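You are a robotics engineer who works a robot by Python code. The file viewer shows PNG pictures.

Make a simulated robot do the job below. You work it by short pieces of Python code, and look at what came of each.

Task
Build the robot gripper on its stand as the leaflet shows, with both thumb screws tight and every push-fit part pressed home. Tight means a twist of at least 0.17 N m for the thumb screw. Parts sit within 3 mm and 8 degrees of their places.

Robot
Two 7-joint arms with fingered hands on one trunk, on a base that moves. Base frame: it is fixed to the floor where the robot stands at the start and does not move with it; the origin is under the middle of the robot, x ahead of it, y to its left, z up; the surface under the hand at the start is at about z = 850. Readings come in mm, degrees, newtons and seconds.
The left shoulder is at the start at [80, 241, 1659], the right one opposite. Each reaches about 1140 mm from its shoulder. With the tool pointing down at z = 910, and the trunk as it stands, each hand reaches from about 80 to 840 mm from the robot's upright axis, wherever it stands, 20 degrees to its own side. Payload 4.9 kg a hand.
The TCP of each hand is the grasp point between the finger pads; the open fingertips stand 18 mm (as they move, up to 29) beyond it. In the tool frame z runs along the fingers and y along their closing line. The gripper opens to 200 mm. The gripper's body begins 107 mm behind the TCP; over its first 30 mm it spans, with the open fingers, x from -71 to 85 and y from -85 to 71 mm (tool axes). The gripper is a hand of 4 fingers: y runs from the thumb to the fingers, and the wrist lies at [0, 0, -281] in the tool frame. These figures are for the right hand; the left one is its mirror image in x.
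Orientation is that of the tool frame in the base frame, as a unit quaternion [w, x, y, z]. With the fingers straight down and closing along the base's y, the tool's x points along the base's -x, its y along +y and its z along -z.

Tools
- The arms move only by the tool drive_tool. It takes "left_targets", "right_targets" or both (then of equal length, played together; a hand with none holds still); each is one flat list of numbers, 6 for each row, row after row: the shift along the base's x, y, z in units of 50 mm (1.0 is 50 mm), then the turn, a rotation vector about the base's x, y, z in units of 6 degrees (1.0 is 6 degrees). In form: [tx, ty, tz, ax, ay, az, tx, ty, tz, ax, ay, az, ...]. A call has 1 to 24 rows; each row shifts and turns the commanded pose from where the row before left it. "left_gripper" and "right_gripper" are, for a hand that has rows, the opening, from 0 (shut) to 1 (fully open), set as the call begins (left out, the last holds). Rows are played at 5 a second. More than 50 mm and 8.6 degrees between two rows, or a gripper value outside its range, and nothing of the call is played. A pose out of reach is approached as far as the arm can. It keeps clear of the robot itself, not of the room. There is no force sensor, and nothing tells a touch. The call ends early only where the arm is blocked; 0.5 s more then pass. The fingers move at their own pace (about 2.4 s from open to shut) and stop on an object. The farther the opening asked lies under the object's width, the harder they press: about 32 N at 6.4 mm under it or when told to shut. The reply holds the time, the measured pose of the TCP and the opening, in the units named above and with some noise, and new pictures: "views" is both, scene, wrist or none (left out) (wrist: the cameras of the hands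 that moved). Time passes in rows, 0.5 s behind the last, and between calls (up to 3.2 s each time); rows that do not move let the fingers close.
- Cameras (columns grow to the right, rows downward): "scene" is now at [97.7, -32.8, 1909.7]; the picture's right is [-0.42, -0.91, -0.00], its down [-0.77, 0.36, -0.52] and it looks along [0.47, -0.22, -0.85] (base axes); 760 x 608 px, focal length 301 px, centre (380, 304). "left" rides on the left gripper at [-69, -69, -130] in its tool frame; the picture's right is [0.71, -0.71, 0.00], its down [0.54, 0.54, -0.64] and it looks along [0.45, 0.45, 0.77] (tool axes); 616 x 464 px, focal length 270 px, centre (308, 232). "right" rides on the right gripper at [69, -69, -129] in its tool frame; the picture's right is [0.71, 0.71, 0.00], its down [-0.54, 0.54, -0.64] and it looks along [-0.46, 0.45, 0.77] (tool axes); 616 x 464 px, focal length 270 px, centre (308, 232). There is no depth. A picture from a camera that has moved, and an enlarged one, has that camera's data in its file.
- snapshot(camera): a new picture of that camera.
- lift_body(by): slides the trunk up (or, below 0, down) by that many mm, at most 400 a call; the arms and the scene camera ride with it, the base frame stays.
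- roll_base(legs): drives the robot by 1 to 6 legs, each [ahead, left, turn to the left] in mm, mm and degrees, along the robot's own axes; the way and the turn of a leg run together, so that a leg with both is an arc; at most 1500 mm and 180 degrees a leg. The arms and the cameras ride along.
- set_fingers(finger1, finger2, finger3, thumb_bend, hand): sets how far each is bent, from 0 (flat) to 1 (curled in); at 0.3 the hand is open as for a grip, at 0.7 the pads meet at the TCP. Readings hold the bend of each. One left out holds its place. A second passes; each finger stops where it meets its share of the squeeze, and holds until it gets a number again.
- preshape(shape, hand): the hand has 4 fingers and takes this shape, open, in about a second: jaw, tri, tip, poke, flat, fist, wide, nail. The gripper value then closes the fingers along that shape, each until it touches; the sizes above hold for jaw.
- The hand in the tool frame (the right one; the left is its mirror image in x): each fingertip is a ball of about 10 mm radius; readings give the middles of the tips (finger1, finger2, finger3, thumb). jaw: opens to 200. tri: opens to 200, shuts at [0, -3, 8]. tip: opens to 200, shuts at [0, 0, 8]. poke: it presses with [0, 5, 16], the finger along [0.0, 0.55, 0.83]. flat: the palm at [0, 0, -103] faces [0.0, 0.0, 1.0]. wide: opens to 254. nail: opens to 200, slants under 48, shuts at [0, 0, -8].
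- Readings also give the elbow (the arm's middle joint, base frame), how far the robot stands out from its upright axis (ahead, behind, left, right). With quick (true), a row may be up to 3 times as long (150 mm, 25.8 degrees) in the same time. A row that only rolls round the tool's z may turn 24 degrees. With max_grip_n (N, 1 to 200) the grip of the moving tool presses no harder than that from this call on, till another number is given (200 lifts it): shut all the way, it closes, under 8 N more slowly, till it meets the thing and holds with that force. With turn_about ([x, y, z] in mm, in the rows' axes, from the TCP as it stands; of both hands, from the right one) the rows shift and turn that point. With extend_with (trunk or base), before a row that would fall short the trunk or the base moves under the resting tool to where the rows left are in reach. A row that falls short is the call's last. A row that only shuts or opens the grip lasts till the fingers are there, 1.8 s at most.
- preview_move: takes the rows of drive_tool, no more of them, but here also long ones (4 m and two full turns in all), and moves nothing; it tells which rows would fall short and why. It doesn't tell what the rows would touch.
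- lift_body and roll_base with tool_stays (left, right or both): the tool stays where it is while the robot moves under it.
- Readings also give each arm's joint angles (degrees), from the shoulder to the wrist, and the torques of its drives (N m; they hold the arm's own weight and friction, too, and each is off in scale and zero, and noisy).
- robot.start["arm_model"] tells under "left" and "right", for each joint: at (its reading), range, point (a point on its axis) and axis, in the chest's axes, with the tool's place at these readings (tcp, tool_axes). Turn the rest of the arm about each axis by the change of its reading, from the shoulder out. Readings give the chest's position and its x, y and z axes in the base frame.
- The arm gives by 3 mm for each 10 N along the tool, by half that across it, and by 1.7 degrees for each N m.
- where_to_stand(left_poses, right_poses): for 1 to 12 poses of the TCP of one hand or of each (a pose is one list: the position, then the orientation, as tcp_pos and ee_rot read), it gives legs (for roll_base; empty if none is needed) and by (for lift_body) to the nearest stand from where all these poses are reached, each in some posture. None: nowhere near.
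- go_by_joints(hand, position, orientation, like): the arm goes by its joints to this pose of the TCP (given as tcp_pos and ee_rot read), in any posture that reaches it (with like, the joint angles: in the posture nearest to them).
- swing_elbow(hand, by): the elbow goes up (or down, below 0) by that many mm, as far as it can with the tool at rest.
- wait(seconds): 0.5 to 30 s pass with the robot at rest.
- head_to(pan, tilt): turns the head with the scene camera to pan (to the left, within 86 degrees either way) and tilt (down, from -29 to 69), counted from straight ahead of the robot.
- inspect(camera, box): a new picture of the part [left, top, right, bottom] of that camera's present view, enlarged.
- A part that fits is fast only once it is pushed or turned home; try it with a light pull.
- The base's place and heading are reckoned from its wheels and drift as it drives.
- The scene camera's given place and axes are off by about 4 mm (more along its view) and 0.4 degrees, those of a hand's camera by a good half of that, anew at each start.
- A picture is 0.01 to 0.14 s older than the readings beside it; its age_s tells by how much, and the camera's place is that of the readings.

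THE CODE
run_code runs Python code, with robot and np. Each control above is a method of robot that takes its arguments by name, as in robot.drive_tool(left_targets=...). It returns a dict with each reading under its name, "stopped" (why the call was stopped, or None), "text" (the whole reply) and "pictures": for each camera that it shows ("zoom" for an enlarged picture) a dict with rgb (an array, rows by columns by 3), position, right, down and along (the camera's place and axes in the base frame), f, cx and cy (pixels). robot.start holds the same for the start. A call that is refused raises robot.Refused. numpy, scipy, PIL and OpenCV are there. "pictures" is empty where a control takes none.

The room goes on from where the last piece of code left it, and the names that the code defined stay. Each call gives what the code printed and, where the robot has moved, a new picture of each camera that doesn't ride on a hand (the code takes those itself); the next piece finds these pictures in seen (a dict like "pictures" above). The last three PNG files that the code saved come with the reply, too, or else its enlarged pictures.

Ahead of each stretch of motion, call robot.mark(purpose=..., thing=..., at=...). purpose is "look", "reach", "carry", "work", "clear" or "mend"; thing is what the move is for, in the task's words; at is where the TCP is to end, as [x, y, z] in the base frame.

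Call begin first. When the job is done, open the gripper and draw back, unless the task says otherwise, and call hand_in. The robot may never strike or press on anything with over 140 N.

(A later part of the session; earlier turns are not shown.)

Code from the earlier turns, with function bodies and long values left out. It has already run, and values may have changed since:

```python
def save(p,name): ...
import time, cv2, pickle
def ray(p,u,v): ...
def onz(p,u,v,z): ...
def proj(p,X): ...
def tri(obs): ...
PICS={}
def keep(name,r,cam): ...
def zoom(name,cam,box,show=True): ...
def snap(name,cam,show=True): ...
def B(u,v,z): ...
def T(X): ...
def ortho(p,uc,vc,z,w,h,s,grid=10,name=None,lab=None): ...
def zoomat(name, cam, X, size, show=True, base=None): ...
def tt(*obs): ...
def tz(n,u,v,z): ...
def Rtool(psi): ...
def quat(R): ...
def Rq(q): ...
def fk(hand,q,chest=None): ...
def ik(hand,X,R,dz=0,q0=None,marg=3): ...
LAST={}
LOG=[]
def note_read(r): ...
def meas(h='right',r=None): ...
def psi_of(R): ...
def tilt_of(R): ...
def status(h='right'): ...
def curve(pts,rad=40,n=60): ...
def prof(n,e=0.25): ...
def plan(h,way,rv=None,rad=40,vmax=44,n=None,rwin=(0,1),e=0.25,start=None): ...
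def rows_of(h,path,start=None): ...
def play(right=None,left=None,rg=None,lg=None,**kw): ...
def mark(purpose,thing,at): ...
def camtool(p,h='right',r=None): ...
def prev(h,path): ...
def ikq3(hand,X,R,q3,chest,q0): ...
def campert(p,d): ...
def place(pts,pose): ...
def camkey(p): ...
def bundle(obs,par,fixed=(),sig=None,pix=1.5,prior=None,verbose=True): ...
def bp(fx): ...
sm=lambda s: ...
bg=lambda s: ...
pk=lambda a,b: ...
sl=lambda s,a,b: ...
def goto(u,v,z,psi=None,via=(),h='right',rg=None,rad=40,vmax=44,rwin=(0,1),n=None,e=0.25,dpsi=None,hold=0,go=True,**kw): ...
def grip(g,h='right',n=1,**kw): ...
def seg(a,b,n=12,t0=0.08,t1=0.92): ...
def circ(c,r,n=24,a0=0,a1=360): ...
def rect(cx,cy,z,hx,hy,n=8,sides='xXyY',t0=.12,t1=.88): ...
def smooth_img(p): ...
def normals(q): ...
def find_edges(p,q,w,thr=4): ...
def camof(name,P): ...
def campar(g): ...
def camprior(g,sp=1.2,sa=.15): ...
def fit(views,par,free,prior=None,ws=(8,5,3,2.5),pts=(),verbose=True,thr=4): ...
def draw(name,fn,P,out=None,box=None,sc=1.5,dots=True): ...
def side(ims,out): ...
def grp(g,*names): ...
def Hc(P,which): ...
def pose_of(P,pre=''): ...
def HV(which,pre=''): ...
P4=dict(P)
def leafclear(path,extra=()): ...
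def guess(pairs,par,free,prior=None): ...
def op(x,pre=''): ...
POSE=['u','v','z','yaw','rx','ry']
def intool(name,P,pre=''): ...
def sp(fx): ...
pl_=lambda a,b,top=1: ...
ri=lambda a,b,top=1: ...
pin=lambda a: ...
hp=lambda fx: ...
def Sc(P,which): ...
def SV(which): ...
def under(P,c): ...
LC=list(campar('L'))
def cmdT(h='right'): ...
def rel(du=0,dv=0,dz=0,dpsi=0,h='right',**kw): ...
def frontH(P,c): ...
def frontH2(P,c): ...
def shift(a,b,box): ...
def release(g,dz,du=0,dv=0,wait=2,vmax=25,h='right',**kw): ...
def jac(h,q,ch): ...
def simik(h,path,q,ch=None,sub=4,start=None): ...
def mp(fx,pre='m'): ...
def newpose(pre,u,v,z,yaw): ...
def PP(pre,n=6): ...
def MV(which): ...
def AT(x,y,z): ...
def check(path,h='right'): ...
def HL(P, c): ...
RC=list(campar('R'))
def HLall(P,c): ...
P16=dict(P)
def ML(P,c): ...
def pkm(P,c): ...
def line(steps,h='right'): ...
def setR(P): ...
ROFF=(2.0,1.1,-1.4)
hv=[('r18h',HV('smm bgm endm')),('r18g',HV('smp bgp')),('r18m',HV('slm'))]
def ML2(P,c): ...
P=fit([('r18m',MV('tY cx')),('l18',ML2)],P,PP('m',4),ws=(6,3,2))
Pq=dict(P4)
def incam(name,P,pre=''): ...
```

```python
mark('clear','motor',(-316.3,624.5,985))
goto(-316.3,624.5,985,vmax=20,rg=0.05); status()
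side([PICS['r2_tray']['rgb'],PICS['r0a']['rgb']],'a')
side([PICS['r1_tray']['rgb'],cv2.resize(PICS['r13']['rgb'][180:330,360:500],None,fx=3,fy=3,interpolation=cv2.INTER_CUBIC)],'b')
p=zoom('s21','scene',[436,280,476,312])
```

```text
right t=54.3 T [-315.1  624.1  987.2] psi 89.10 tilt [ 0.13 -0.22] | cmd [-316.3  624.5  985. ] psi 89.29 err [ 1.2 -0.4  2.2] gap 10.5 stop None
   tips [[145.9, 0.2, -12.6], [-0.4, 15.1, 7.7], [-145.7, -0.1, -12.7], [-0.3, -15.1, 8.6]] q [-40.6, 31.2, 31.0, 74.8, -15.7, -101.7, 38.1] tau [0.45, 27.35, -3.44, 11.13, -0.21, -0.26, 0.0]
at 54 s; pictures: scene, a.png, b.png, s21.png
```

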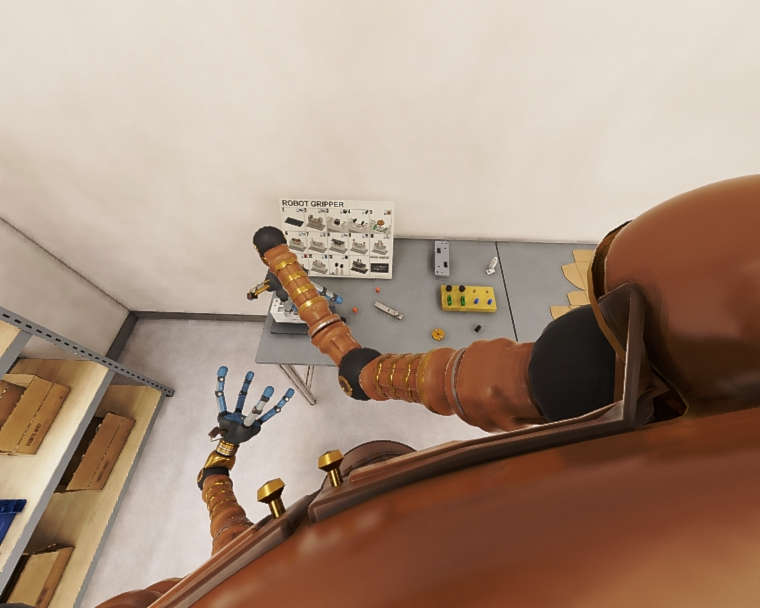

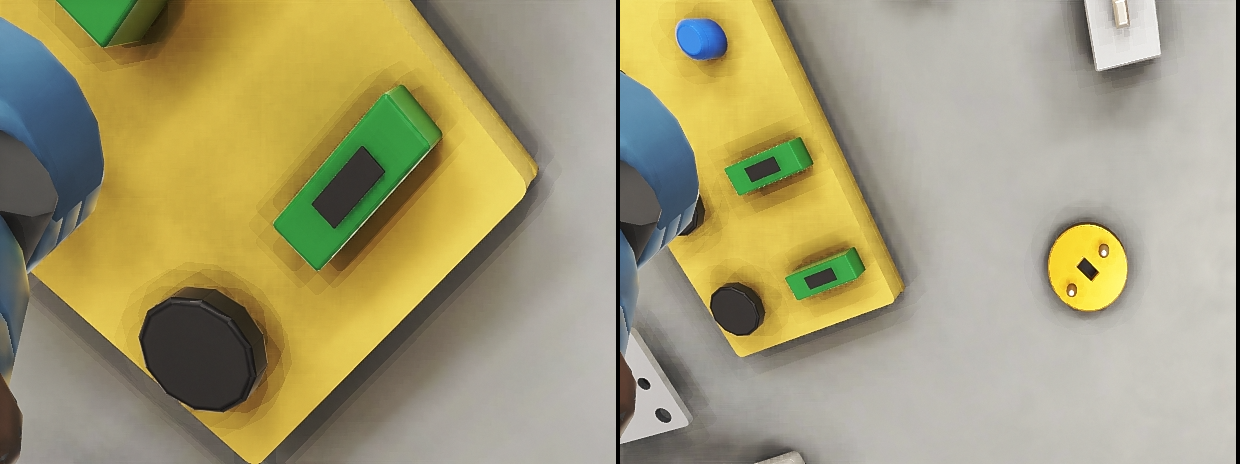

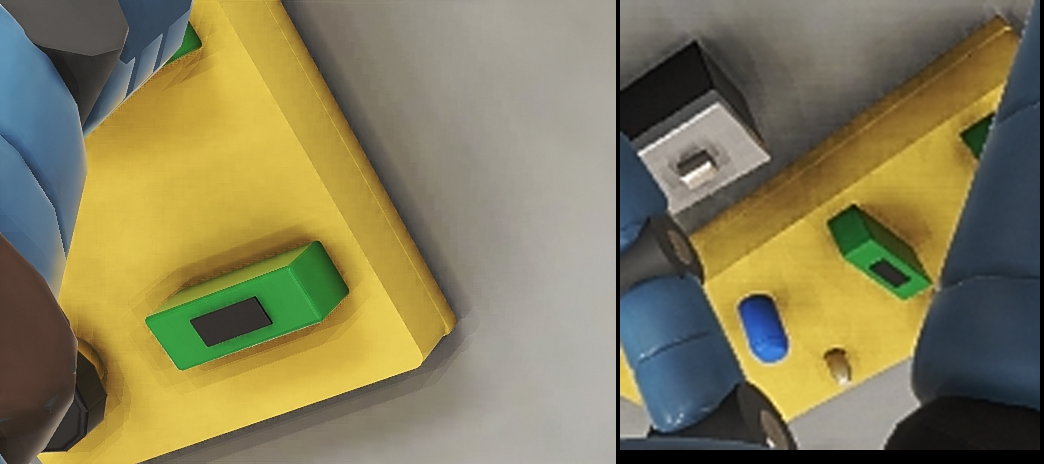

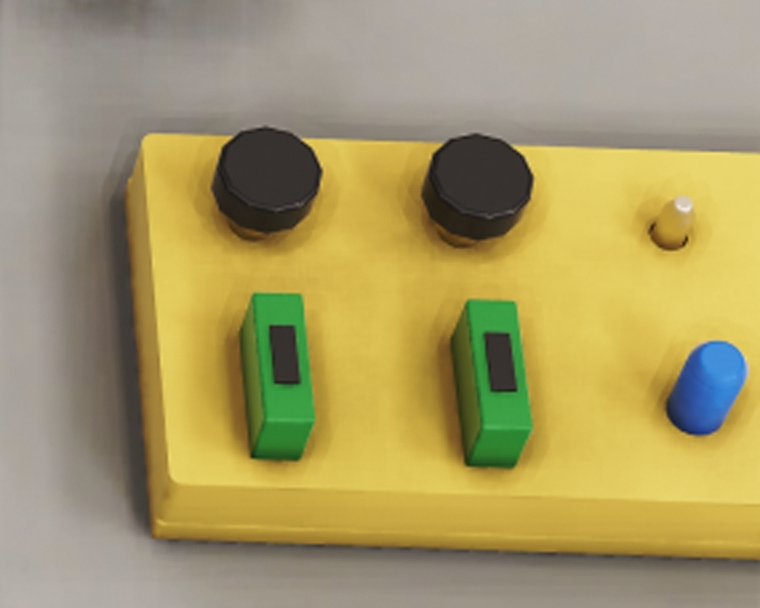

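```python
def tp(fx): return lambda P: place(fx(P),(P['tu'],P['tv'],P['tz'],P['tyaw']))
g=lambda i,a,b,t:tp(lambda P:(i*P['pitch']+a*P['ga'],b*P['gb'],t*P['gh']))
sc_=lambda i:tp(lambda P:(i*P['pitch'],P['row'],P['sh']))
obsT=[('r2_tray',273,224,g(0,1,1,1)),('r2_tray',318,272,g(0,-1,1,1)),('r2_tray',387,92,g(0,1,-1,1)),('r2_tray',432,147,g(0,-1,-1,1)),('r2_tray',402,83,g(0,1,-1,0)),('r2_tray',444,134,g(0,-1,-1,0)),('r2_tray',104,47,g(1,-1,1,1)),('r2_tray',197,354,sc_(0)),
('r1_tray',144,319,g(0,1,1,1)),('r1_tray',179,371,g(0,-1,1,1)),('r1_tray',289,266,g(0,1,-1,1)),('r1_tray',321,322,g(0,-1,-1,1)),('r1_tray',318,239,g(0,1,-1,0)),('r1_tray',350,291,g(0,-1,-1,0)),
('r0a',166,277,g(0,1,1,1)),('r0a',178,300,g(0,-1,1,1)),('r0a',236,247,g(0,1,-1,0)),('r0a',246,269,g(0,-1,-1,0)),('r0a',105,170,g(1,1,1,1)),('r0a',118,196,g(1,-1,1,1)),('r0a',183,137,g(1,1,-1,0)),('r0a',194,163,g(1,-1,-1,0)),('r0a',114,311,sc_(0)),
('s21',252,293,g(0,-1,1,1)),('s21',303,294,g(0,1,1,1)),('s21',262,419,g(0,-1,-1,1)),('s21',315,421,g(0,1,-1,1)),('s21',251,457,g(0,-1,-1,0)),('s21',302,460,g(0,1,-1,0)),('s21',467,299,g(1,-1,1,1)),('s21',531,429,g(1,1,-1,1)),('s21',467,465,g(1,-1,-1,0)),('s21',268,169,sc_(0)),('s21',479,176,sc_(1)),
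('s21',670,236,tp(lambda P:(2*P['pitch'],P['row'],0))),('s21',683,204,tp(lambda P:(2*P['pitch'],P['row'],P['dh']))),('s21',720,361,tp(lambda P:(2*P['pitch'],0,P['bh']))),
('r13',360+(857-620)/3,180+204/3,g(1,-1,-1,0)),('r13',360+(826-620)/3,180+222/3,g(1,1,-1,0)),('r13',360+(903-620)/3,180+301/3,g(1,1,1,1)),('r13',360+(932-620)/3,180+286/3,g(1,-1,1,1)),('r13',360+(845-620)/3,180+381/3,tp(lambda P:(2*P['pitch'],P['row'],P['dh']))),('r13',360+(771-620)/3,180+347/3,tp(lambda P:(2*P['pitch'],0,P['bh']))),
('r13m',560,369,g(1,-1,-1,0)),('r13m',515,397,g(1,1,-1,0)),
]
TR,_=bundle(obsT,dict(tu=225,tv=715,tz=868,tyaw=0,pitch=52,ga=6,gb=17,gh=20,row=52,sh=22,dh=12,bh=22))
```

```text
tu=223.34(0.77), tv=707.19(1.17), tz=872.03(1.68), tyaw=-0.43(0.18), pitch=50.03(0.25), ga=5.79(0.07), gb=17.66(0.13), gh=17.05(0.37), row=49.71(0.59), sh=21.61(0.88), dh=12.74(0.79), bh=21.02(0.75)
rms px 0.90 []
   right [ 214.  640. 1114.] [-0.29 -0.07 -0.18] [-0.02  0.03 -0.  ]
   right [ 275.  530. 1180.] [0.15 0.42 0.33] [ 0.06  0.01 -0.03]
   right [ 277.  530. 1309.] [-0.92  0.72  0.43] [0.11 0.12 0.04]
   scene [ -21.  100. 1839.] [ 1.59 -1.72 -2.23] [ 0.02  0.13 -0.15]
   right [ 198.  467. 1076.] [ 0.94 -1.   -0.38] [-0.07 -0.06 -0.05]
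at 54 s; pictures: none, as the robot has not moved
```

```python
path=goto(223.3,707.2,935,179.6,via=[(-150,630,990),(223.3,707.2,965)],rad=[100,25],go=False); check(path)
mark('reach','green switch',(223.3,707.2,897.5))
r=play(right=path,rg=0.15); status()
p=snap('r22','right'); p=zoom('r22g','right',[235,120,385,233])
```

```text
rows 17 q end [   1.   12.   36.   95.   -7. -104. -101.] min margin [ 67.  75. 110.  44. 149.   4.  71.] max step 11.1 leaf 133.4
right t=58.9 T [222.9 706.7 934.8] psi 179.46 tilt [ 0.16 -0.2 ] | cmd [223.3 707.2 935. ] psi 179.60 err [-0.4 -0.5 -0.2] gap 30.5 stop None
   tips [[145.9, 0.2, -12.6], [-0.4, 24.0, 7.7], [-145.7, -0.1, -12.7], [0.2, -25.6, 8.3]] q [0.9, 11.7, 36.5, 94.8, -7.1, -104.1, -101.0] tau [-0.13, 16.92, -1.39, 11.52, -0.26, -0.18, 0.0]
at 59 s; pictures: scene, r22.png, r22g.png
```

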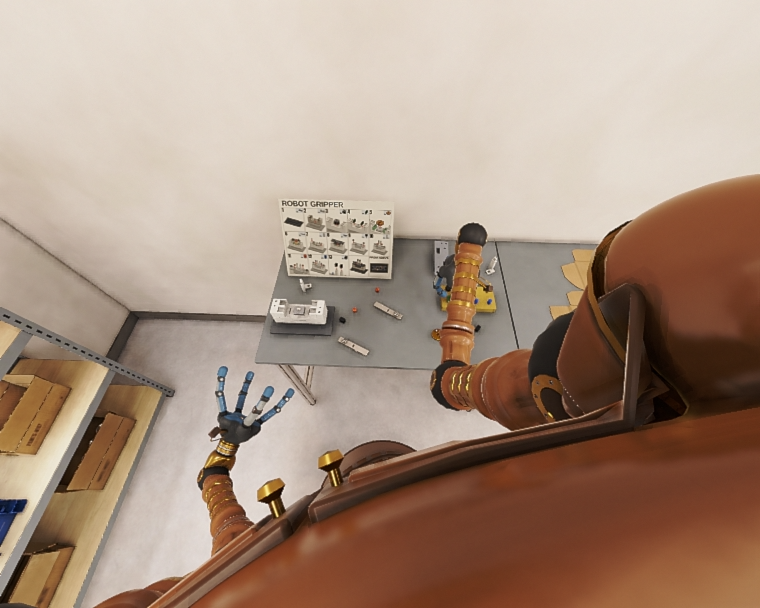

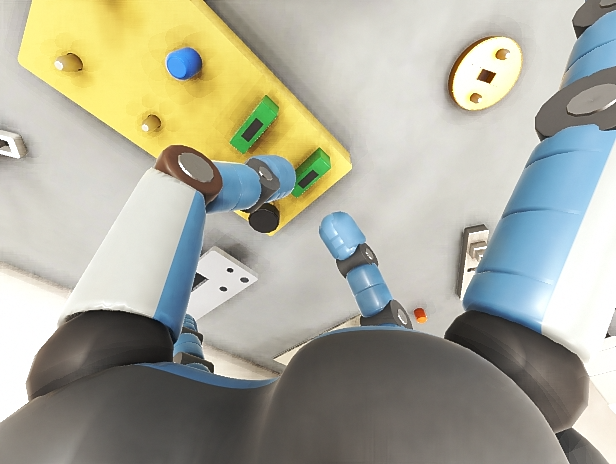

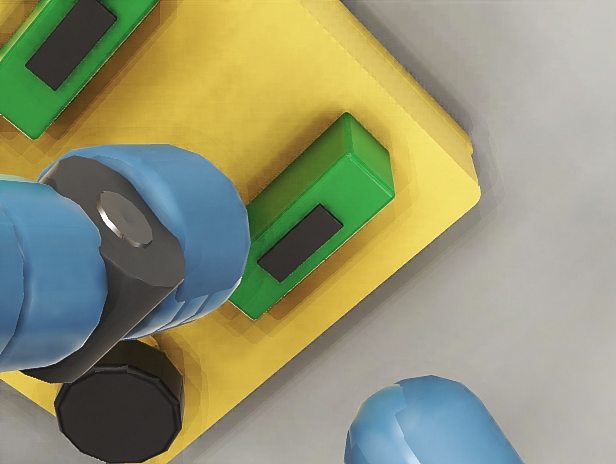

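```python
LIB4=r'''
def boxsil(pose,c,a,b,z0,z1,ch=0.3,cx=0,cy=0,n=8,skip=()):
    """silhouette edges of a box as seen from camera c (edge choice is by the camera's side)"""
    o=place((0,0,0),pose); R=(place(np.eye(3),pose)-o).T; e=R.T@(c['position']-o)-[cx,cy,0]
    fx={1:e[0]>a,-1:e[0]<-a}; fy={1:e[1]>b,-1:e[1]<-b}; fz={1:e[2]>z1,-1:e[2]<z0}; Z={1:z1-ch,-1:z0+ch}; out=[]; a2,b2=a-ch,b-ch
    for s in(1,-1):
        for t in(1,-1):
            if fx[s]!=fy[t] and 'v' not in skip: out.append(seg((cx+s*a2,cy+t*b2,z0),(cx+s*a2,cy+t*b2,z1),n,.15,.85))
            if ('b' in skip and t==-1) or ('t' in skip and t==1): continue
            if fx[s]!=fz[t]: out.append(seg((cx+s*a2,cy-b,Z[t]),(cx+s*a2,cy+b,Z[t]),n,.15,.85))
            if fy[s]!=fz[t]: out.append(seg((cx-a,cy+s*b2,Z[t]),(cx+a,cy+s*b2,Z[t]),n,.15,.85))
    return [place(x,pose) for x in out]
def cylsil(pose,c,r,z0,z1,cx=0,cy=0,n=8,top=True,bottom=False,rt=None,zs=None,sides=True):
    o=place((0,0,0),pose); R=(place(np.eye(3),pose)-o).T; e=R.T@(c['position']-o)-[cx,cy,0]
    az=np.degrees(np.arctan2(e[1],e[0])); da=np.degrees(np.arccos(min(r/np.hypot(e[0],e[1]),1))); out=[]; zs=zs or (z0,z1)
    if sides:
        for s in(1,-1):
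            a=np.radians(az+s*da); out.append(seg((cx+r*np.cos(a),cy+r*np.sin(a),zs[0]),(cx+r*np.cos(a),cy+r*np.sin(a),zs[1]),n,.1,.9))
    if top: out.append(circ((cx,cy,z1),rt or r,n+4,az+da+8,az+360-da-8))
    if bottom: out.append(circ((cx,cy,z0),r,n+4,az-da+8,az+da-8))
    return [place(x,pose) for x in out]
def bluemask(name,grow=5):
    p=PICS[name]; h=cv2.cvtColor(p['rgb'],cv2.COLOR_RGB2HSV)
    m=((h[...,0]>95)&(h[...,0]<110)&(h[...,1]>50)).astype(np.uint8); m=cv2.morphologyEx(m,cv2.MORPH_OPEN,np.ones((5,5),np.uint8)); m=cv2.morphologyEx(m,cv2.MORPH_CLOSE,np.ones((15,15),np.uint8))
    p['mask']=cv2.dilate(m,np.ones((2*grow+1,2*grow+1),np.uint8))==0
def maskpoly(name,*polys):
    p=PICS[name]; m=p.get('mask',np.ones(p['rgb'].shape[:2],bool)).astype(np.uint8)
    for q in polys: cv2.fillPoly(m,[np.array(q,np.int32)],0)
    p['mask']=m>0
'''
open('lib4.py','w').write(LIB4); exec(LIB4)
p=zoom('r22t','right',[10,0,290,210],show=False); p=zoom('r22d','right',[430,25,540,120],show=False); p=zoom('r22c','right',[180,235,280,330],show=False)
def GV(P,c): return boxsil(pose_of(P,'g'),c,P['ga'],P['gb'],0,P['gh'],.25)+boxsil(pose_of(P,'g'),c,P['ca'],P['cb'],P['gh'],P['gh']+P['cz'],0,n=6,skip='v')
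G=dict(newpose('g',223.3,707.2,872,-.4),ga=6,gb=18,gh=17,ca=3.5,cb=8,cz=.8); bluemask('r22g')
G=guess([('r22g',347,111,mp(lambda P:(P['ga'],-P['gb'],0),'g')),('r22g',389,153,mp(lambda P:(-P['ga'],-P['gb'],0),'g')),('r22g',396,195,mp(lambda P:(-P['ga'],-P['gb'],P['gh']),'g')),('r22g',255,322,mp(lambda P:(-P['ga'],P['gb'],P['gh']),'g')),('r22g',350,152,mp(lambda P:(P['ga'],-P['gb'],P['gh']),'g')),('r22g',321,203,mp(lambda P:(P['ca'],-P['cb'],P['gh']),'g')),('r22g',279,283,mp(lambda P:(-P['ca'],P['cb'],P['gh']+P['cz']),'g'))],G,['gu','gv','gyaw','ga','gb','gh','ca','cb'])
G=fit([('r22g',GV)],G,['gu','gv','gyaw','ga','gb','gh','ca','cb','cz'],{'cz':(.8,.2)},ws=(4,3,2))
print(intool('r22g',G,'g')[0]); draw('r22g',GV,G,'o',sc=2,box=(200,80,440,340));
```

```text
guess {'gu': 223.48, 'gv': 707.89, 'gyaw': 0.42, 'ga': 5.62, 'gb': 17.93, 'gh': 17.1, 'ca': 2.67, 'cb': 8.1} rms 0.43
gu=223.97(0.09), gv=707.37(0.11), gyaw=-0.20(0.37), ga=5.83(0.07), gb=17.85(0.09), gh=18.49(0.29), ca=2.88(0.06), cb=7.88(0.07), cz=0.88(0.18)
    ['r22g 58/72 med 0.20']
[-0.34365699 -0.72878203 64.86258546]
at 59 s; pictures: o.png
```

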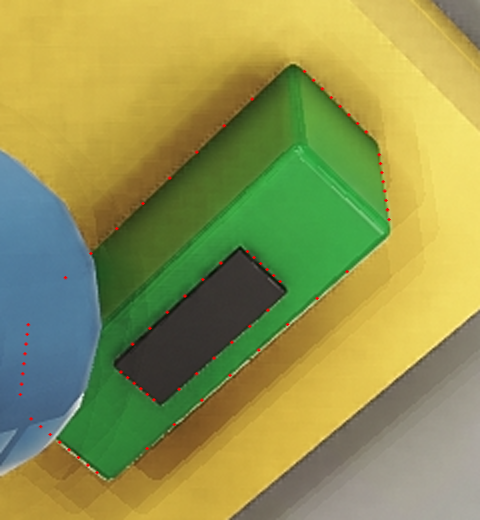

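```python
goto(223.5,708,895.8,179.7,rg=0.12,vmax=14); status()
p=zoom('r23g','right',[235,150,385,263],show=False)
r=grip(0.0); status(); print(LAST['right_bend'])
p=zoom('r24g','right',[235,150,385,263],show=False)
side([PICS['r23g']['rgb'],PICS['r24g']['rgb']],'a')
```

```text
right t=60.2 T [221.1 708.7 902.4] psi 179.46 tilt [-0.11 -0.03] | cmd [223.5 708.  895.8] psi 179.70 err [-2.4  0.7  6.6] gap 24.3 stop None
   tips [[143.1, -0.2, -11.3], [0.2, 7.8, -0.9], [-142.3, -0.2, -10.5], [0.0, -21.8, 8.3]] q [1.3, 11.3, 36.2, 90.4, -6.6, -99.4, -100.5] tau [-0.05, 10.78, -0.32, 5.1, -0.06, -0.13, -0.05]
right t=61.3 T [219.5 708.8 905.4] psi 179.57 tilt [-0.03  0.11] | cmd [223.5 708.  895.8] psi 179.70 err [-4.   0.8  9.6] gap 13.2 stop None
   tips [[141.9, 1.0, -9.1], [0.7, 4.2, 1.3], [-146.1, 0.3, -13.2], [0.9, -18.9, 9.2]] q [1.2, 11.3, 36.2, 90.6, -6.5, -99.5, -100.4] tau [1.99, 8.15, 1.62, 4.32, -1.38, 0.47, -0.01]
[0.0, 0.73, 0.0, 0.67]
at 61 s; pictures: scene, a.png
```

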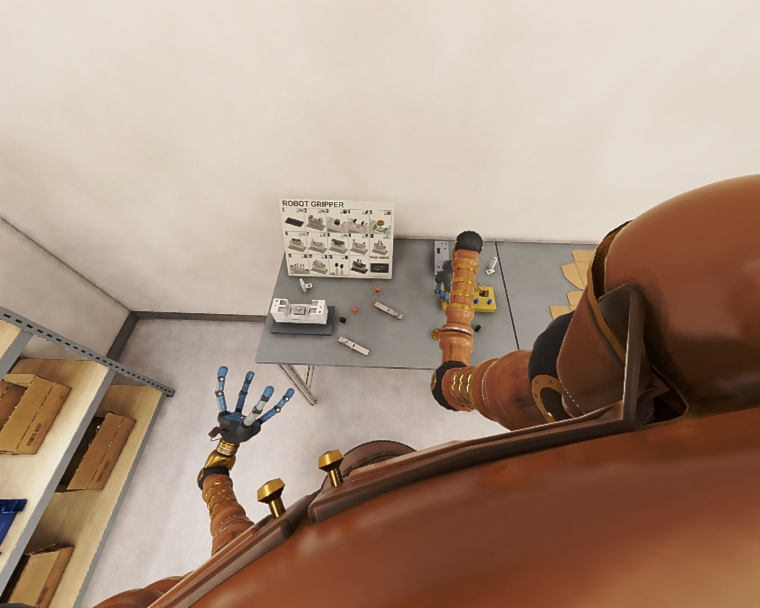

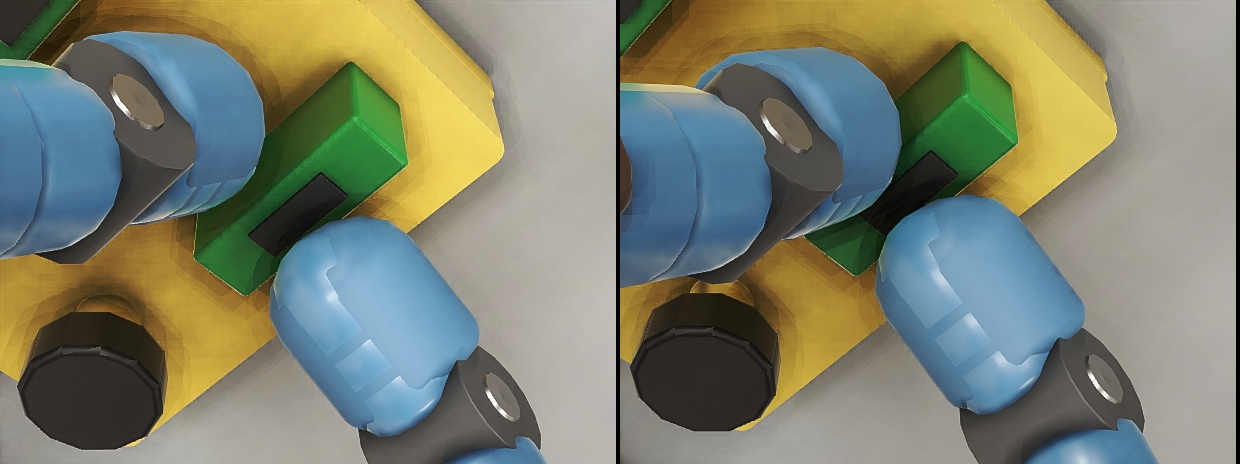

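```python
G.update(ga=6,gb=18,gh=18,ca=3,cb=8,cz=.8)
for n,pp in (('r23g',[(351,61),(400,106),(408,161),(248,297),(357,116)]),('r24g',[(342,40),(391,84),(398,141),(236,278),(348,93)])):
    bluemask(n); fs=[(6,-18,0),(-6,-18,0),(-6,-18,18),(-6,18,18),(6,-18,18)]
    Q=guess([(n,u,v,mp(f,'g')) for (u,v),f in zip(pp,fs)],G,PP('g',4))
    Q=fit([(n,GV)],Q,PP('g',4),ws=(4,3,2)); print(intool(n,Q,'g')[0], T(PICS[n]['position']))
Q=fit([('r22g',GV)],G,PP('g',4),ws=(4,3,2)); print(intool('r22g',Q,'g')[0], T(PICS['r22g']['position']))
print(LOG[-2])
p=zoom('l24','left',[430,110,500,165])
```

```text
guess {'gu': 221.6, 'gv': 710.05, 'gz': 867.11, 'gyaw': -0.31} rms 1.43
gu=223.65(0.14), gv=708.21(0.14), gz=871.94(0.30), gyaw=0.31(0.26)
    ['r23g 58/72 med 0.53']
[ 0.26108977 -1.7838191  33.07813422] [ 289.59684533  639.80925062 1032.4       ]
guess {'gu': 223.19, 'gv': 707.72, 'gz': 868.61, 'gyaw': -0.67} rms 1.76
gu=224.09(0.18), gv=706.75(0.15), gz=871.23(0.31), gyaw=-0.20(0.58)
    ['r24g 46/72 med 0.28']
[ 0.83789888 -4.45142186 35.60731086] [ 287.99473104  638.76846736 1033.9       ]
gu=223.54(0.19), gv=707.84(0.17), gz=871.26(0.46), gyaw=0.18(0.36)
    ['r22g 58/72 med 0.37']
[-0.81249613 -0.29024952 65.60316099] [ 291.34364402  639.46473014 1064.5       ]
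{'stopped': None, 'time_s': 60.2, 'left_tcp_pos': [511.2, 197.2, 903.8], 'left_ee_rot': [0.551, 0.01, 0.61, -0.57], 'left_finger_gap': 199.8, 'left_shape': 'jaw', 'left_bend': [0.3, 0.3, 0.3, 0.3], 'left_fingertips': [[-109.3, -0.1, 7.8], [0.1, 110.1, 8.5], [110.0, -0.7, 8.1], [0.2, -110.3, 7.5]], 'left_joint angles': [-0.3, -4.6, 27.0, 52.2, 113.4, -89.5, 1.1], 'left_joint torques': [0.06, 9.29, 0.77, 6.41, 1.12, -1.26, 0.28], 'left_elbow': [81.9, 259.8, 1142.8], 'right_tcp_pos': [531.1, -518.8, 902.4], 'right_ee_rot': [0.0, 0.238, 0.971, 0.001], 'right_finger_gap': 24.3, 'right_shape': 'tip', 'right_bend': [0.0, 0.73, 0.0, 0.65], 'right_fingertips': [[143.1, -0.2, -11.3], [0.2, 7.8, -0.9], [-142.3, -0.2, -10.5], [0.0, -21.8, 8.3]], 'right_joint angles': [1.3, 11.3, 36.2, 90.4, -6.6, -99.4, -100.5], 'right_joint torques': [-0.05, 10.78, -0.32, 5.1, -0.06, -0.13, -0.05], 'right_elbow': [199.9, -268.6, 1160.4], "right joints allow a turn about the tool's z of": [330.0, -70.0], 'trunk travel left (down, up)': [-606.0, 234.0], 'robot x, y, heading': [0.8, 0.7, 0.2], 'stands out': [674.0, 300.0, 461.0, 600.0], 'chest position': [2.7, 1.5, 1588.7], 'chest axes': [[1.0, -0.0001, -0.0013], [0.0001, 1.0, -0.0007], [0.0013, 0.0007, 1.0]], 'head pan, tilt': [-25.1, 58.4]}
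at 61 s; pictures: l24.png
```

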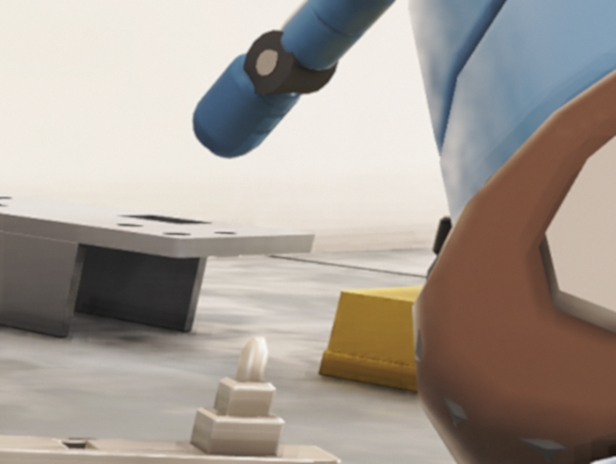

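```python
mark('mend','green switch',(223.5,708,918))
goto(223.5,708,918,rg=0.15,vmax=10,hold=1); status(); print(LAST['right_bend'])
p=zoom('r25g','right',[235,135,385,248]); bluemask('r25g')
Q=fit([('r25g',GV)],dict(G,gu=223.6,gv=707.8,gz=871.3,gyaw=0),PP('g',4),ws=(10,6,3,2)); print(intool('r25g',Q,'g')[0])
```

```text
right t=62.3 T [222.7 708.5 920. ] psi 179.34 tilt [ 0.14 -0.09] | cmd [223.5 708.  918. ] psi 179.70 err [-0.8  0.5  2. ] gap 31.2 stop None
   tips [[146.8, -0.9, -13.0], [-0.1, 26.2, 8.1], [-146.1, 0.3, -13.2], [-0.6, -25.2, 8.4]] q [1.4, 11.3, 36.0, 92.6, -6.8, -101.7, -100.6] tau [0.32, 17.17, -1.25, 11.4, -0.31, -0.25, -0.06]
[0.0, 0.63, 0.0, 0.64]
gu=224.53(0.15), gv=706.92(0.15), gz=872.02(0.35), gyaw=0.33(0.28)
    ['r25g 64/72 med 0.48']
[-0.30957352 -1.07294921 48.71297676]
at 62 s; pictures: scene, r25g.png
```

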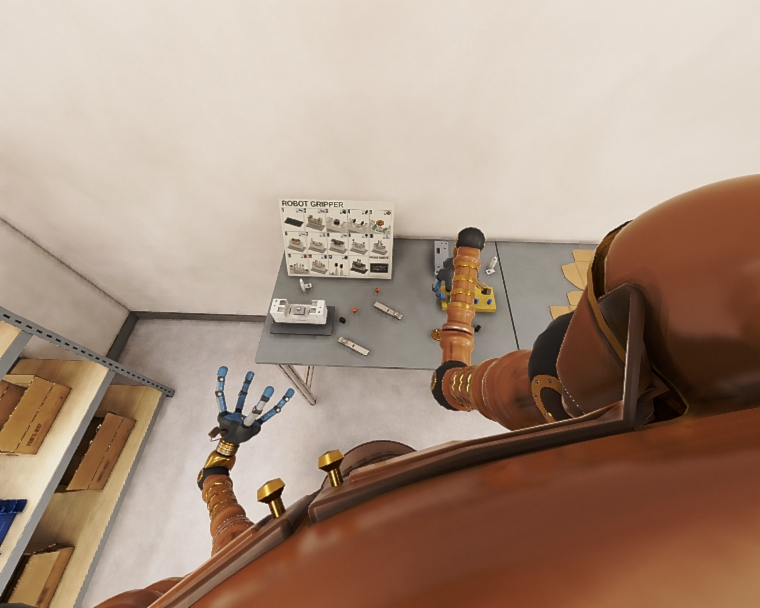

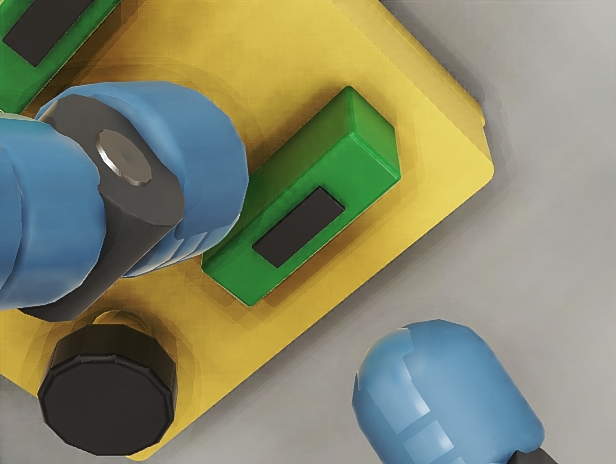

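```python
mark('reach','green switch',(224,708,896))
goto(224,708.2,896,vmax=9); status(); print(LAST['right_bend'])
if abs(T(meas()[0])[2]-896)<3.5:
    r=grip(0.0); status(); print(LAST['right_bend'])
p=zoom('r26g','right',[235,150,385,263]); bluemask('r26g')
Q=fit([('r26g',GV)],dict(G,gu=223.8,gv=707.5,gz=871.5,gyaw=0),PP('g',4),ws=(10,6,3,2)); print(intool('r26g',Q,'g')[0])
```

```text
right t=63.4 T [223.5 707.5 897.2] psi 179.34 tilt [ 0.05 -0.22] | cmd [224.  708.2 896. ] psi 179.70 err [-0.5 -0.7  1.2] gap 30.9 stop None
   tips [[146.8, -0.9, -13.0], [0.2, 24.0, 8.0], [-146.1, 0.3, -13.2], [-0.6, -25.2, 8.4]] q [1.7, 11.2, 35.9, 89.8, -6.6, -99.0, -100.4] tau [-0.48, 16.46, -1.33, 12.03, -0.14, -0.09, 0.0]
[0.0, 0.64, 0.0, 0.64]
right t=65.1 T [223.5 707.4 897.3] psi 179.34 tilt [ 0.05 -0.22] | cmd [224.  708.2 896. ] psi 179.70 err [-0.5 -0.8  1.3] gap 7.8 stop None
   tips [[134.1, 0.2, -4.7], [0.7, 12.9, 8.1], [-132.2, 0.0, -2.4], [0.4, -11.6, 7.4]] q [1.7, 11.1, 35.9, 89.9, -6.6, -98.9, -100.4] tau [-0.07, 16.55, -1.15, 11.81, -0.16, -0.17, -0.05]
[0.13, 0.69, 0.15, 0.68]
gu=223.38(0.17), gv=708.31(0.15), gz=872.97(0.30), gyaw=-0.27(0.36)
    ['r26g 54/72 med 0.55']
[-1.59443283e-02  8.10589162e-01  2.54227540e+01]
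at 65 s; pictures: scene, r26g.png
```

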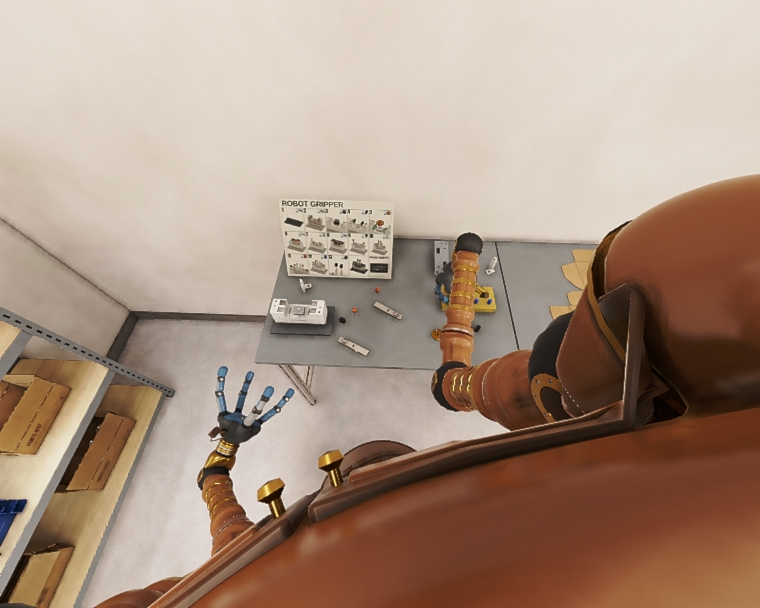

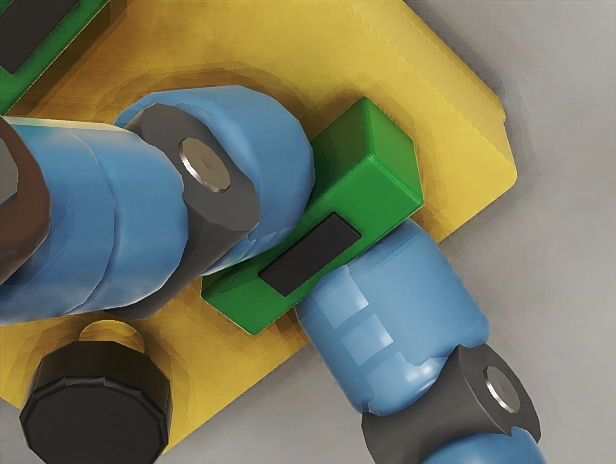

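```python
mark('carry','green switch',tuple(AT(-34,0,35.8+25.5)))
r=play(right=line([(0,0,3),(0,0,6),(0,0,8),(0,0,10),(0,0,9),(0,0,5)])); status()
p=zoom('r27g','right',[235,150,385,263],show=False)
r=note_read(robot.set_fingers(finger1=0.76,finger3=0.76,hand='right')); status(); print(LAST['right_bend'],LAST['right_shape'])
p=zoom('r28g','right',[235,150,385,263],show=False)
side([PICS['r27g']['rgb'],PICS['r28g']['rgb']],'a')
```

```text
right t=66.8 T [222.5 708.2 937.4] psi 179.34 tilt [ 0.16 -0.2 ] | cmd [224.  708.2 937. ] psi 179.70 err [-1.5  0.   0.4] gap 8.0 stop None
   tips [[116.5, 0.0, 5.7], [0.7, 12.9, 8.1], [-114.7, 0.3, 5.9], [0.4, -11.6, 7.4]] q [1.9, 11.7, 35.3, 94.7, -7.0, -104.3, -100.8] tau [0.4, 17.48, -1.2, 11.5, -0.33, -0.21, -0.06]
right t=68.1 T [222.5 708.3 937.7] psi 179.34 tilt [ 0.05 -0.22] | cmd [224.  708.2 937. ] psi 179.70 err [-1.5  0.1  0.7] gap 44.4 stop None
   tips [[58.3, 0.0, 13.5], [0.1, 11.2, 7.1], [-56.8, 0.1, 15.1], [0.2, -13.1, 8.5]] q [1.9, 11.8, 35.3, 94.7, -7.0, -104.3, -100.8] tau [0.05, 17.02, -1.23, 11.68, -0.24, -0.15, -0.01]
[0.5, 0.7, 0.5, 0.7] fingers
at 68 s; pictures: scene, a.png
```

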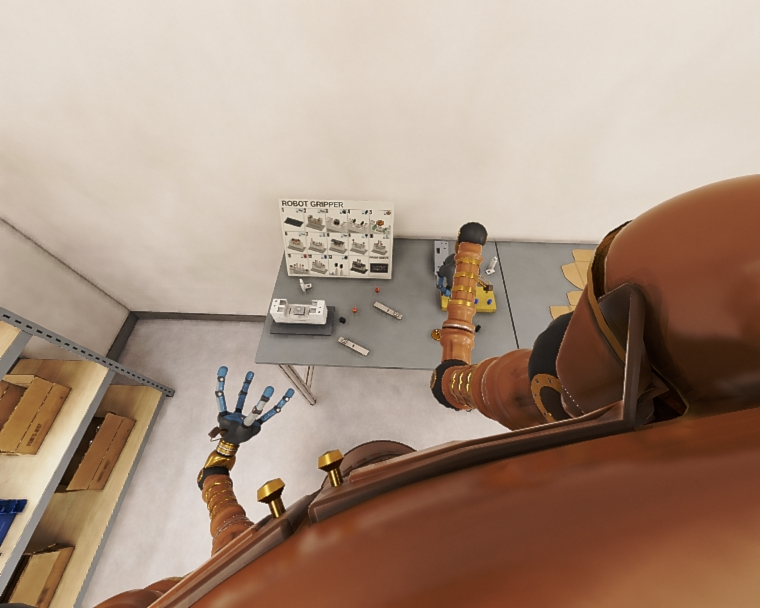

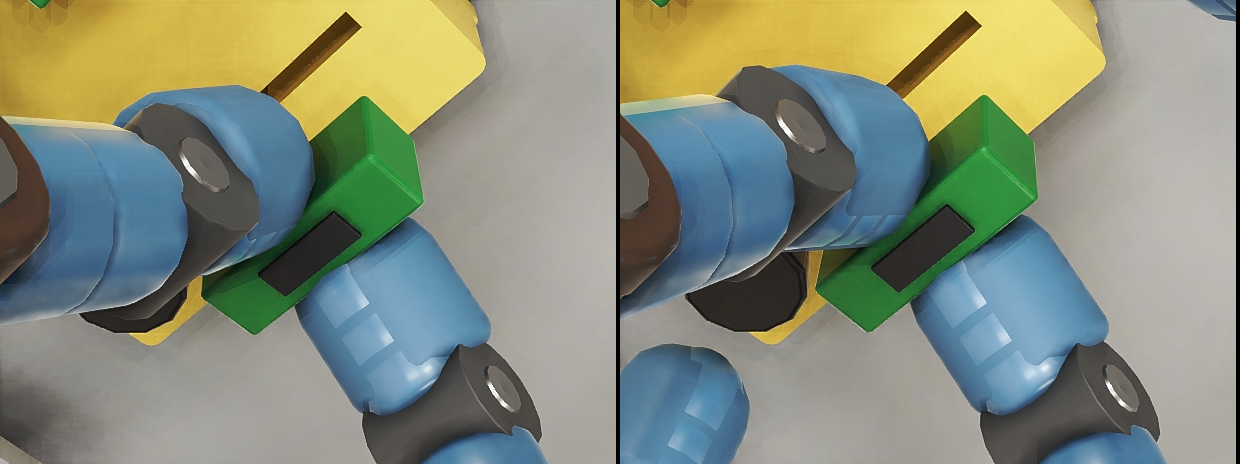

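```python
p=zoom('r29g','right',[215,135,415,285])
```

```text
at 68 s; pictures: r29g.png
```

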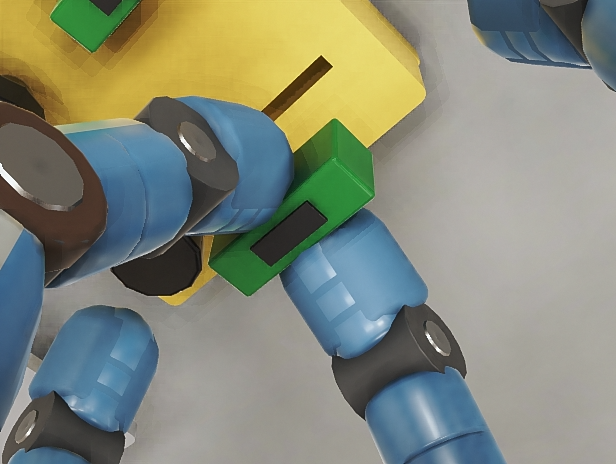

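```python
tg=AT(-34,0,0)
path=goto(tg[0],tg[1],992,179.64,via=[(100,690,950),(-170,630,992)],rad=[80,80],go=False); check(path)
r=play(right=path); status(); print(LAST['right_bend'],LAST['right_shape'])
p=zoom('r30g','right',[215,135,415,285]); p=zoom('l30','left',[235,75,335,150])
```

```text
rows 17 q end [ -33.   34.   16.   68.   -9. -101.  -45.] min margin [ 74.  75. 112.  47. 155.   5.  72.] max step 5.6 leaf 60.9
right t=72.5 T [-352.3  626.2  992.7] psi 179.34 tilt [ 0.16 -0.2 ] | cmd [-351.   625.8  992. ] psi 179.64 err [-1.3  0.4  0.7] gap 42.0 stop None
   tips [[55.1, 0.0, 13.8], [0.4, 11.7, 6.8], [-55.1, -0.1, 13.2], [0.0, -11.7, 7.9]] q [-33.2, 33.6, 17.3, 68.7, -9.6, -100.9, -45.5] tau [0.17, 28.91, -1.54, 11.95, -0.1, -0.28, -0.06]
[0.51, 0.7, 0.51, 0.69] fingers
at 73 s; pictures: scene, r30g.png, l30.png
```

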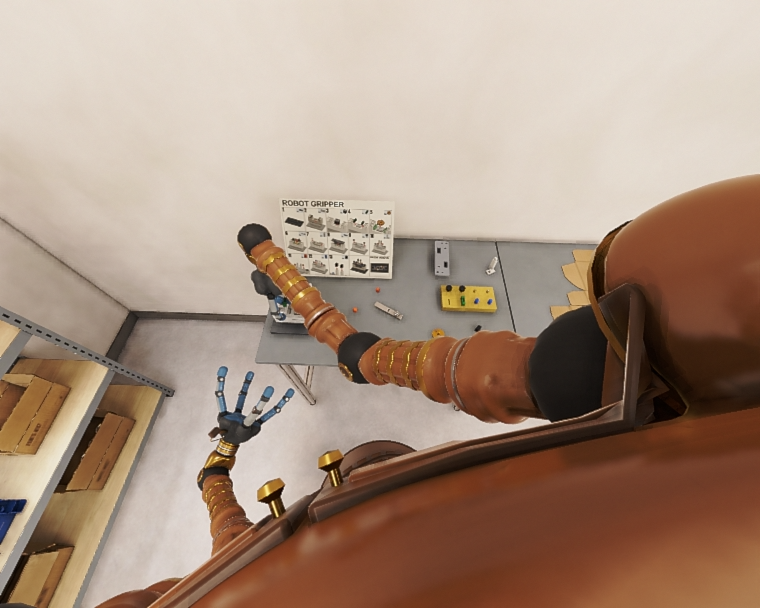

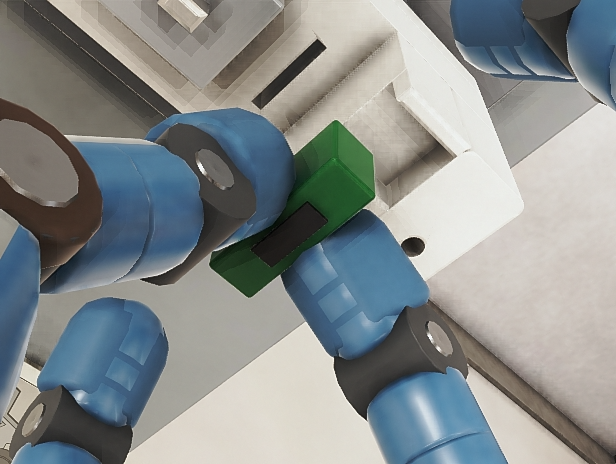

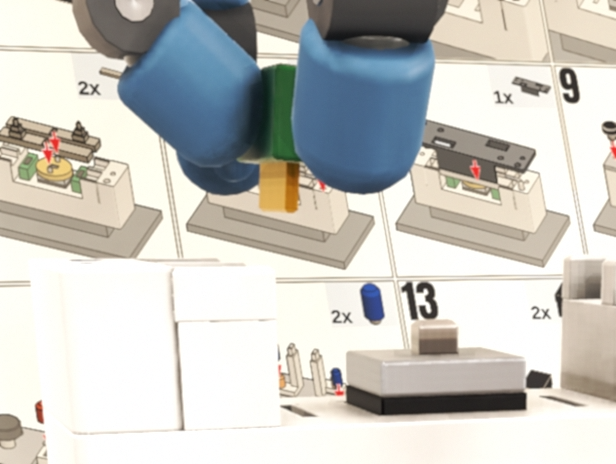

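```python
r=note_read(robot.set_fingers(finger1=0.76,finger3=0.76,hand='right')); status(); print(LAST['right_bend'],LAST['right_shape'])
p=zoom('r31g','right',[215,135,415,285],show=False); p=zoom('l31','left',[235,75,335,150],show=False)
side([PICS['r31g']['rgb'],PICS['l31']['rgb']],'a')
```

```text
right t=73.7 T [-352.2  626.3  992.8] psi 179.34 tilt [ 0.16 -0.2 ] | cmd [-351.   625.8  992. ] psi 179.64 err [-1.2  0.4  0.8] gap 14.1 stop None
   tips [[26.7, 0.5, 10.7], [0.4, 11.7, 6.8], [-25.6, 0.5, 10.6], [0.0, -11.7, 7.9]] q [-33.2, 33.5, 17.3, 68.8, -9.6, -100.9, -45.5] tau [0.09, 29.39, -1.74, 11.61, -0.17, -0.19, -0.02]
[0.63, 0.7, 0.63, 0.69] fingers
at 74 s; pictures: scene, a.png
```

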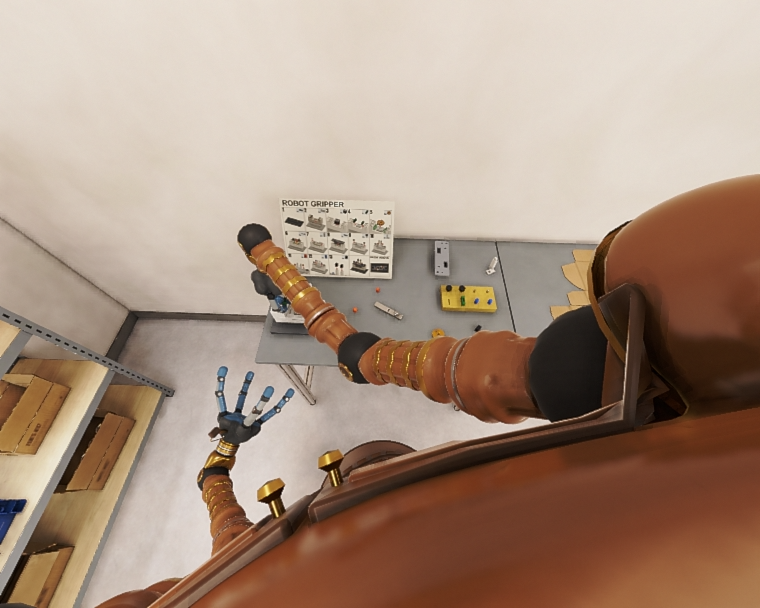

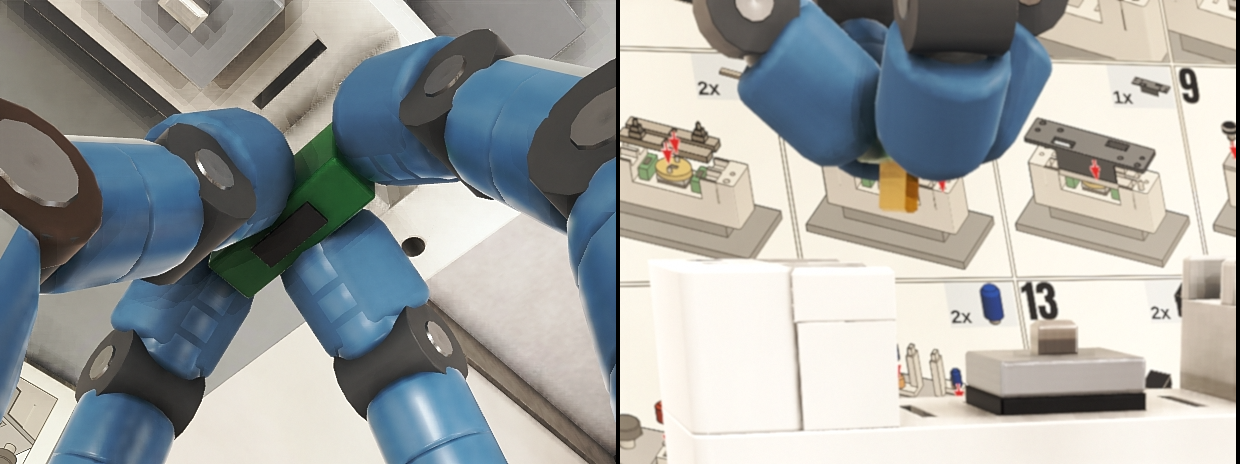

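```python
r=note_read(robot.set_fingers(finger2=0.0,thumb_bend=0.0,hand='right')); status(); print(LAST['right_bend'],LAST['right_shape'])
p=zoom('r32g','right',[215,135,415,285],show=False); p=zoom('l32','left',[235,75,335,150],show=False)
side([PICS['r32g']['rgb'],PICS['l32']['rgb']],'a')
```

```text
right t=75.0 T [-352.2  626.2  992.8] psi 179.34 tilt [ 0.16 -0.2 ] | cmd [-351.   625.8  992. ] psi 179.64 err [-1.2  0.4  0.8] gap 84.5 stop None
   tips [[26.7, 0.5, 10.7], [0.8, 61.7, 18.4], [-23.6, 0.1, 9.6], [0.1, -96.0, 14.1]] q [-33.2, 33.5, 17.3, 68.8, -9.6, -100.9, -45.5] tau [0.04, 29.3, -1.73, 11.58, -0.21, -0.23, -0.03]
[0.62, 0.47, 0.63, 0.32] fingers
at 75 s; pictures: scene, a.png
```

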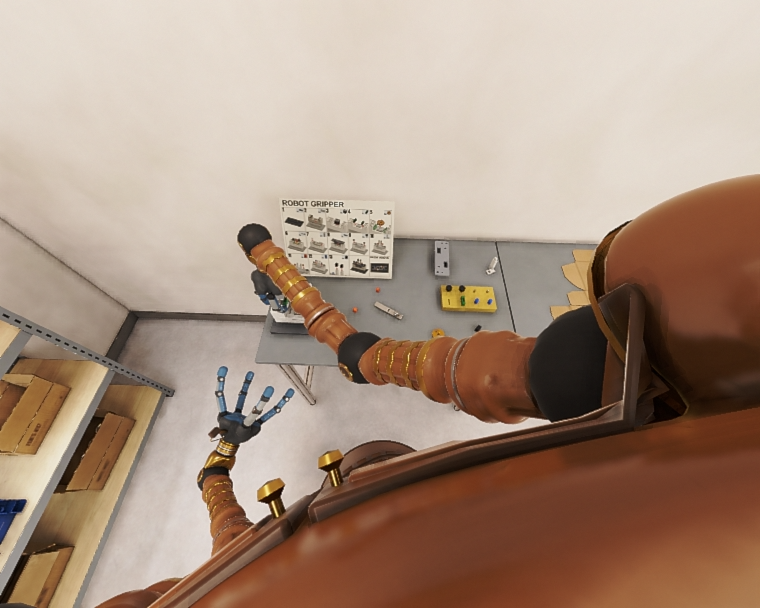

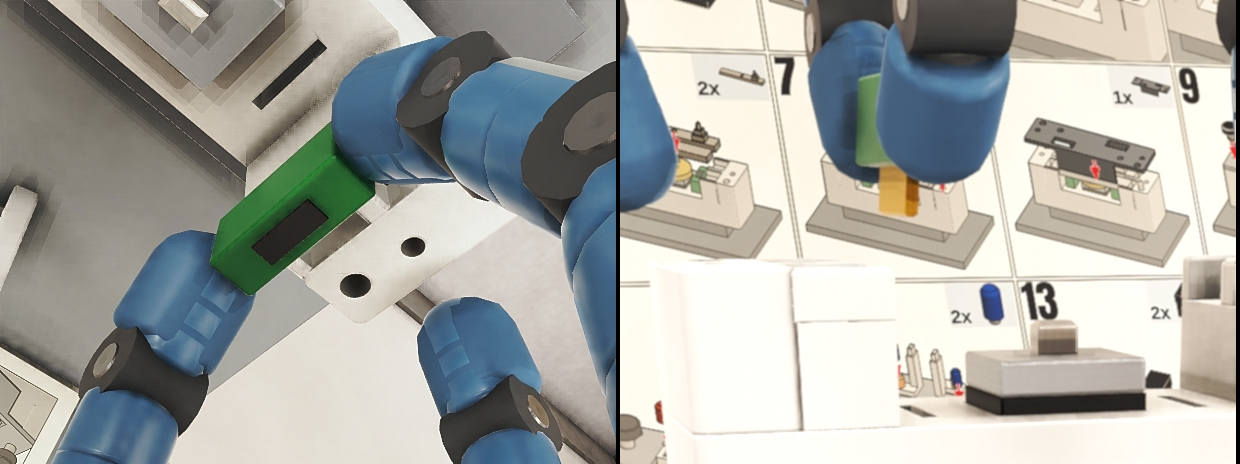

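```python
r=note_read(robot.set_fingers(finger2=0.2,thumb_bend=0.0,hand='right')); status(); print(LAST['right_bend'],LAST['right_shape'])
p=snap('r33','right'); p=zoom('r33g','right',[235,120,385,233],show=False); p=zoom('l33','left',[235,75,335,150],show=False)
```

```text
right t=76.0 T [-352.2  626.3  992.8] psi 179.34 tilt [ 0.16 -0.2 ] | cmd [-351.   625.8  992. ] psi 179.64 err [-1.2  0.4  0.8] gap 138.1 stop None
   tips [[26.7, 0.5, 10.7], [0.7, 104.5, 10.3], [-23.6, 0.1, 9.6], [0.3, -147.8, -16.0]] q [-33.2, 33.6, 17.3, 68.7, -9.6, -100.9, -45.5] tau [0.18, 29.06, -1.66, 11.61, -0.21, -0.22, -0.04]
[0.62, 0.32, 0.63, 0.09] fingers
at 76 s; pictures: scene, r33.png
```

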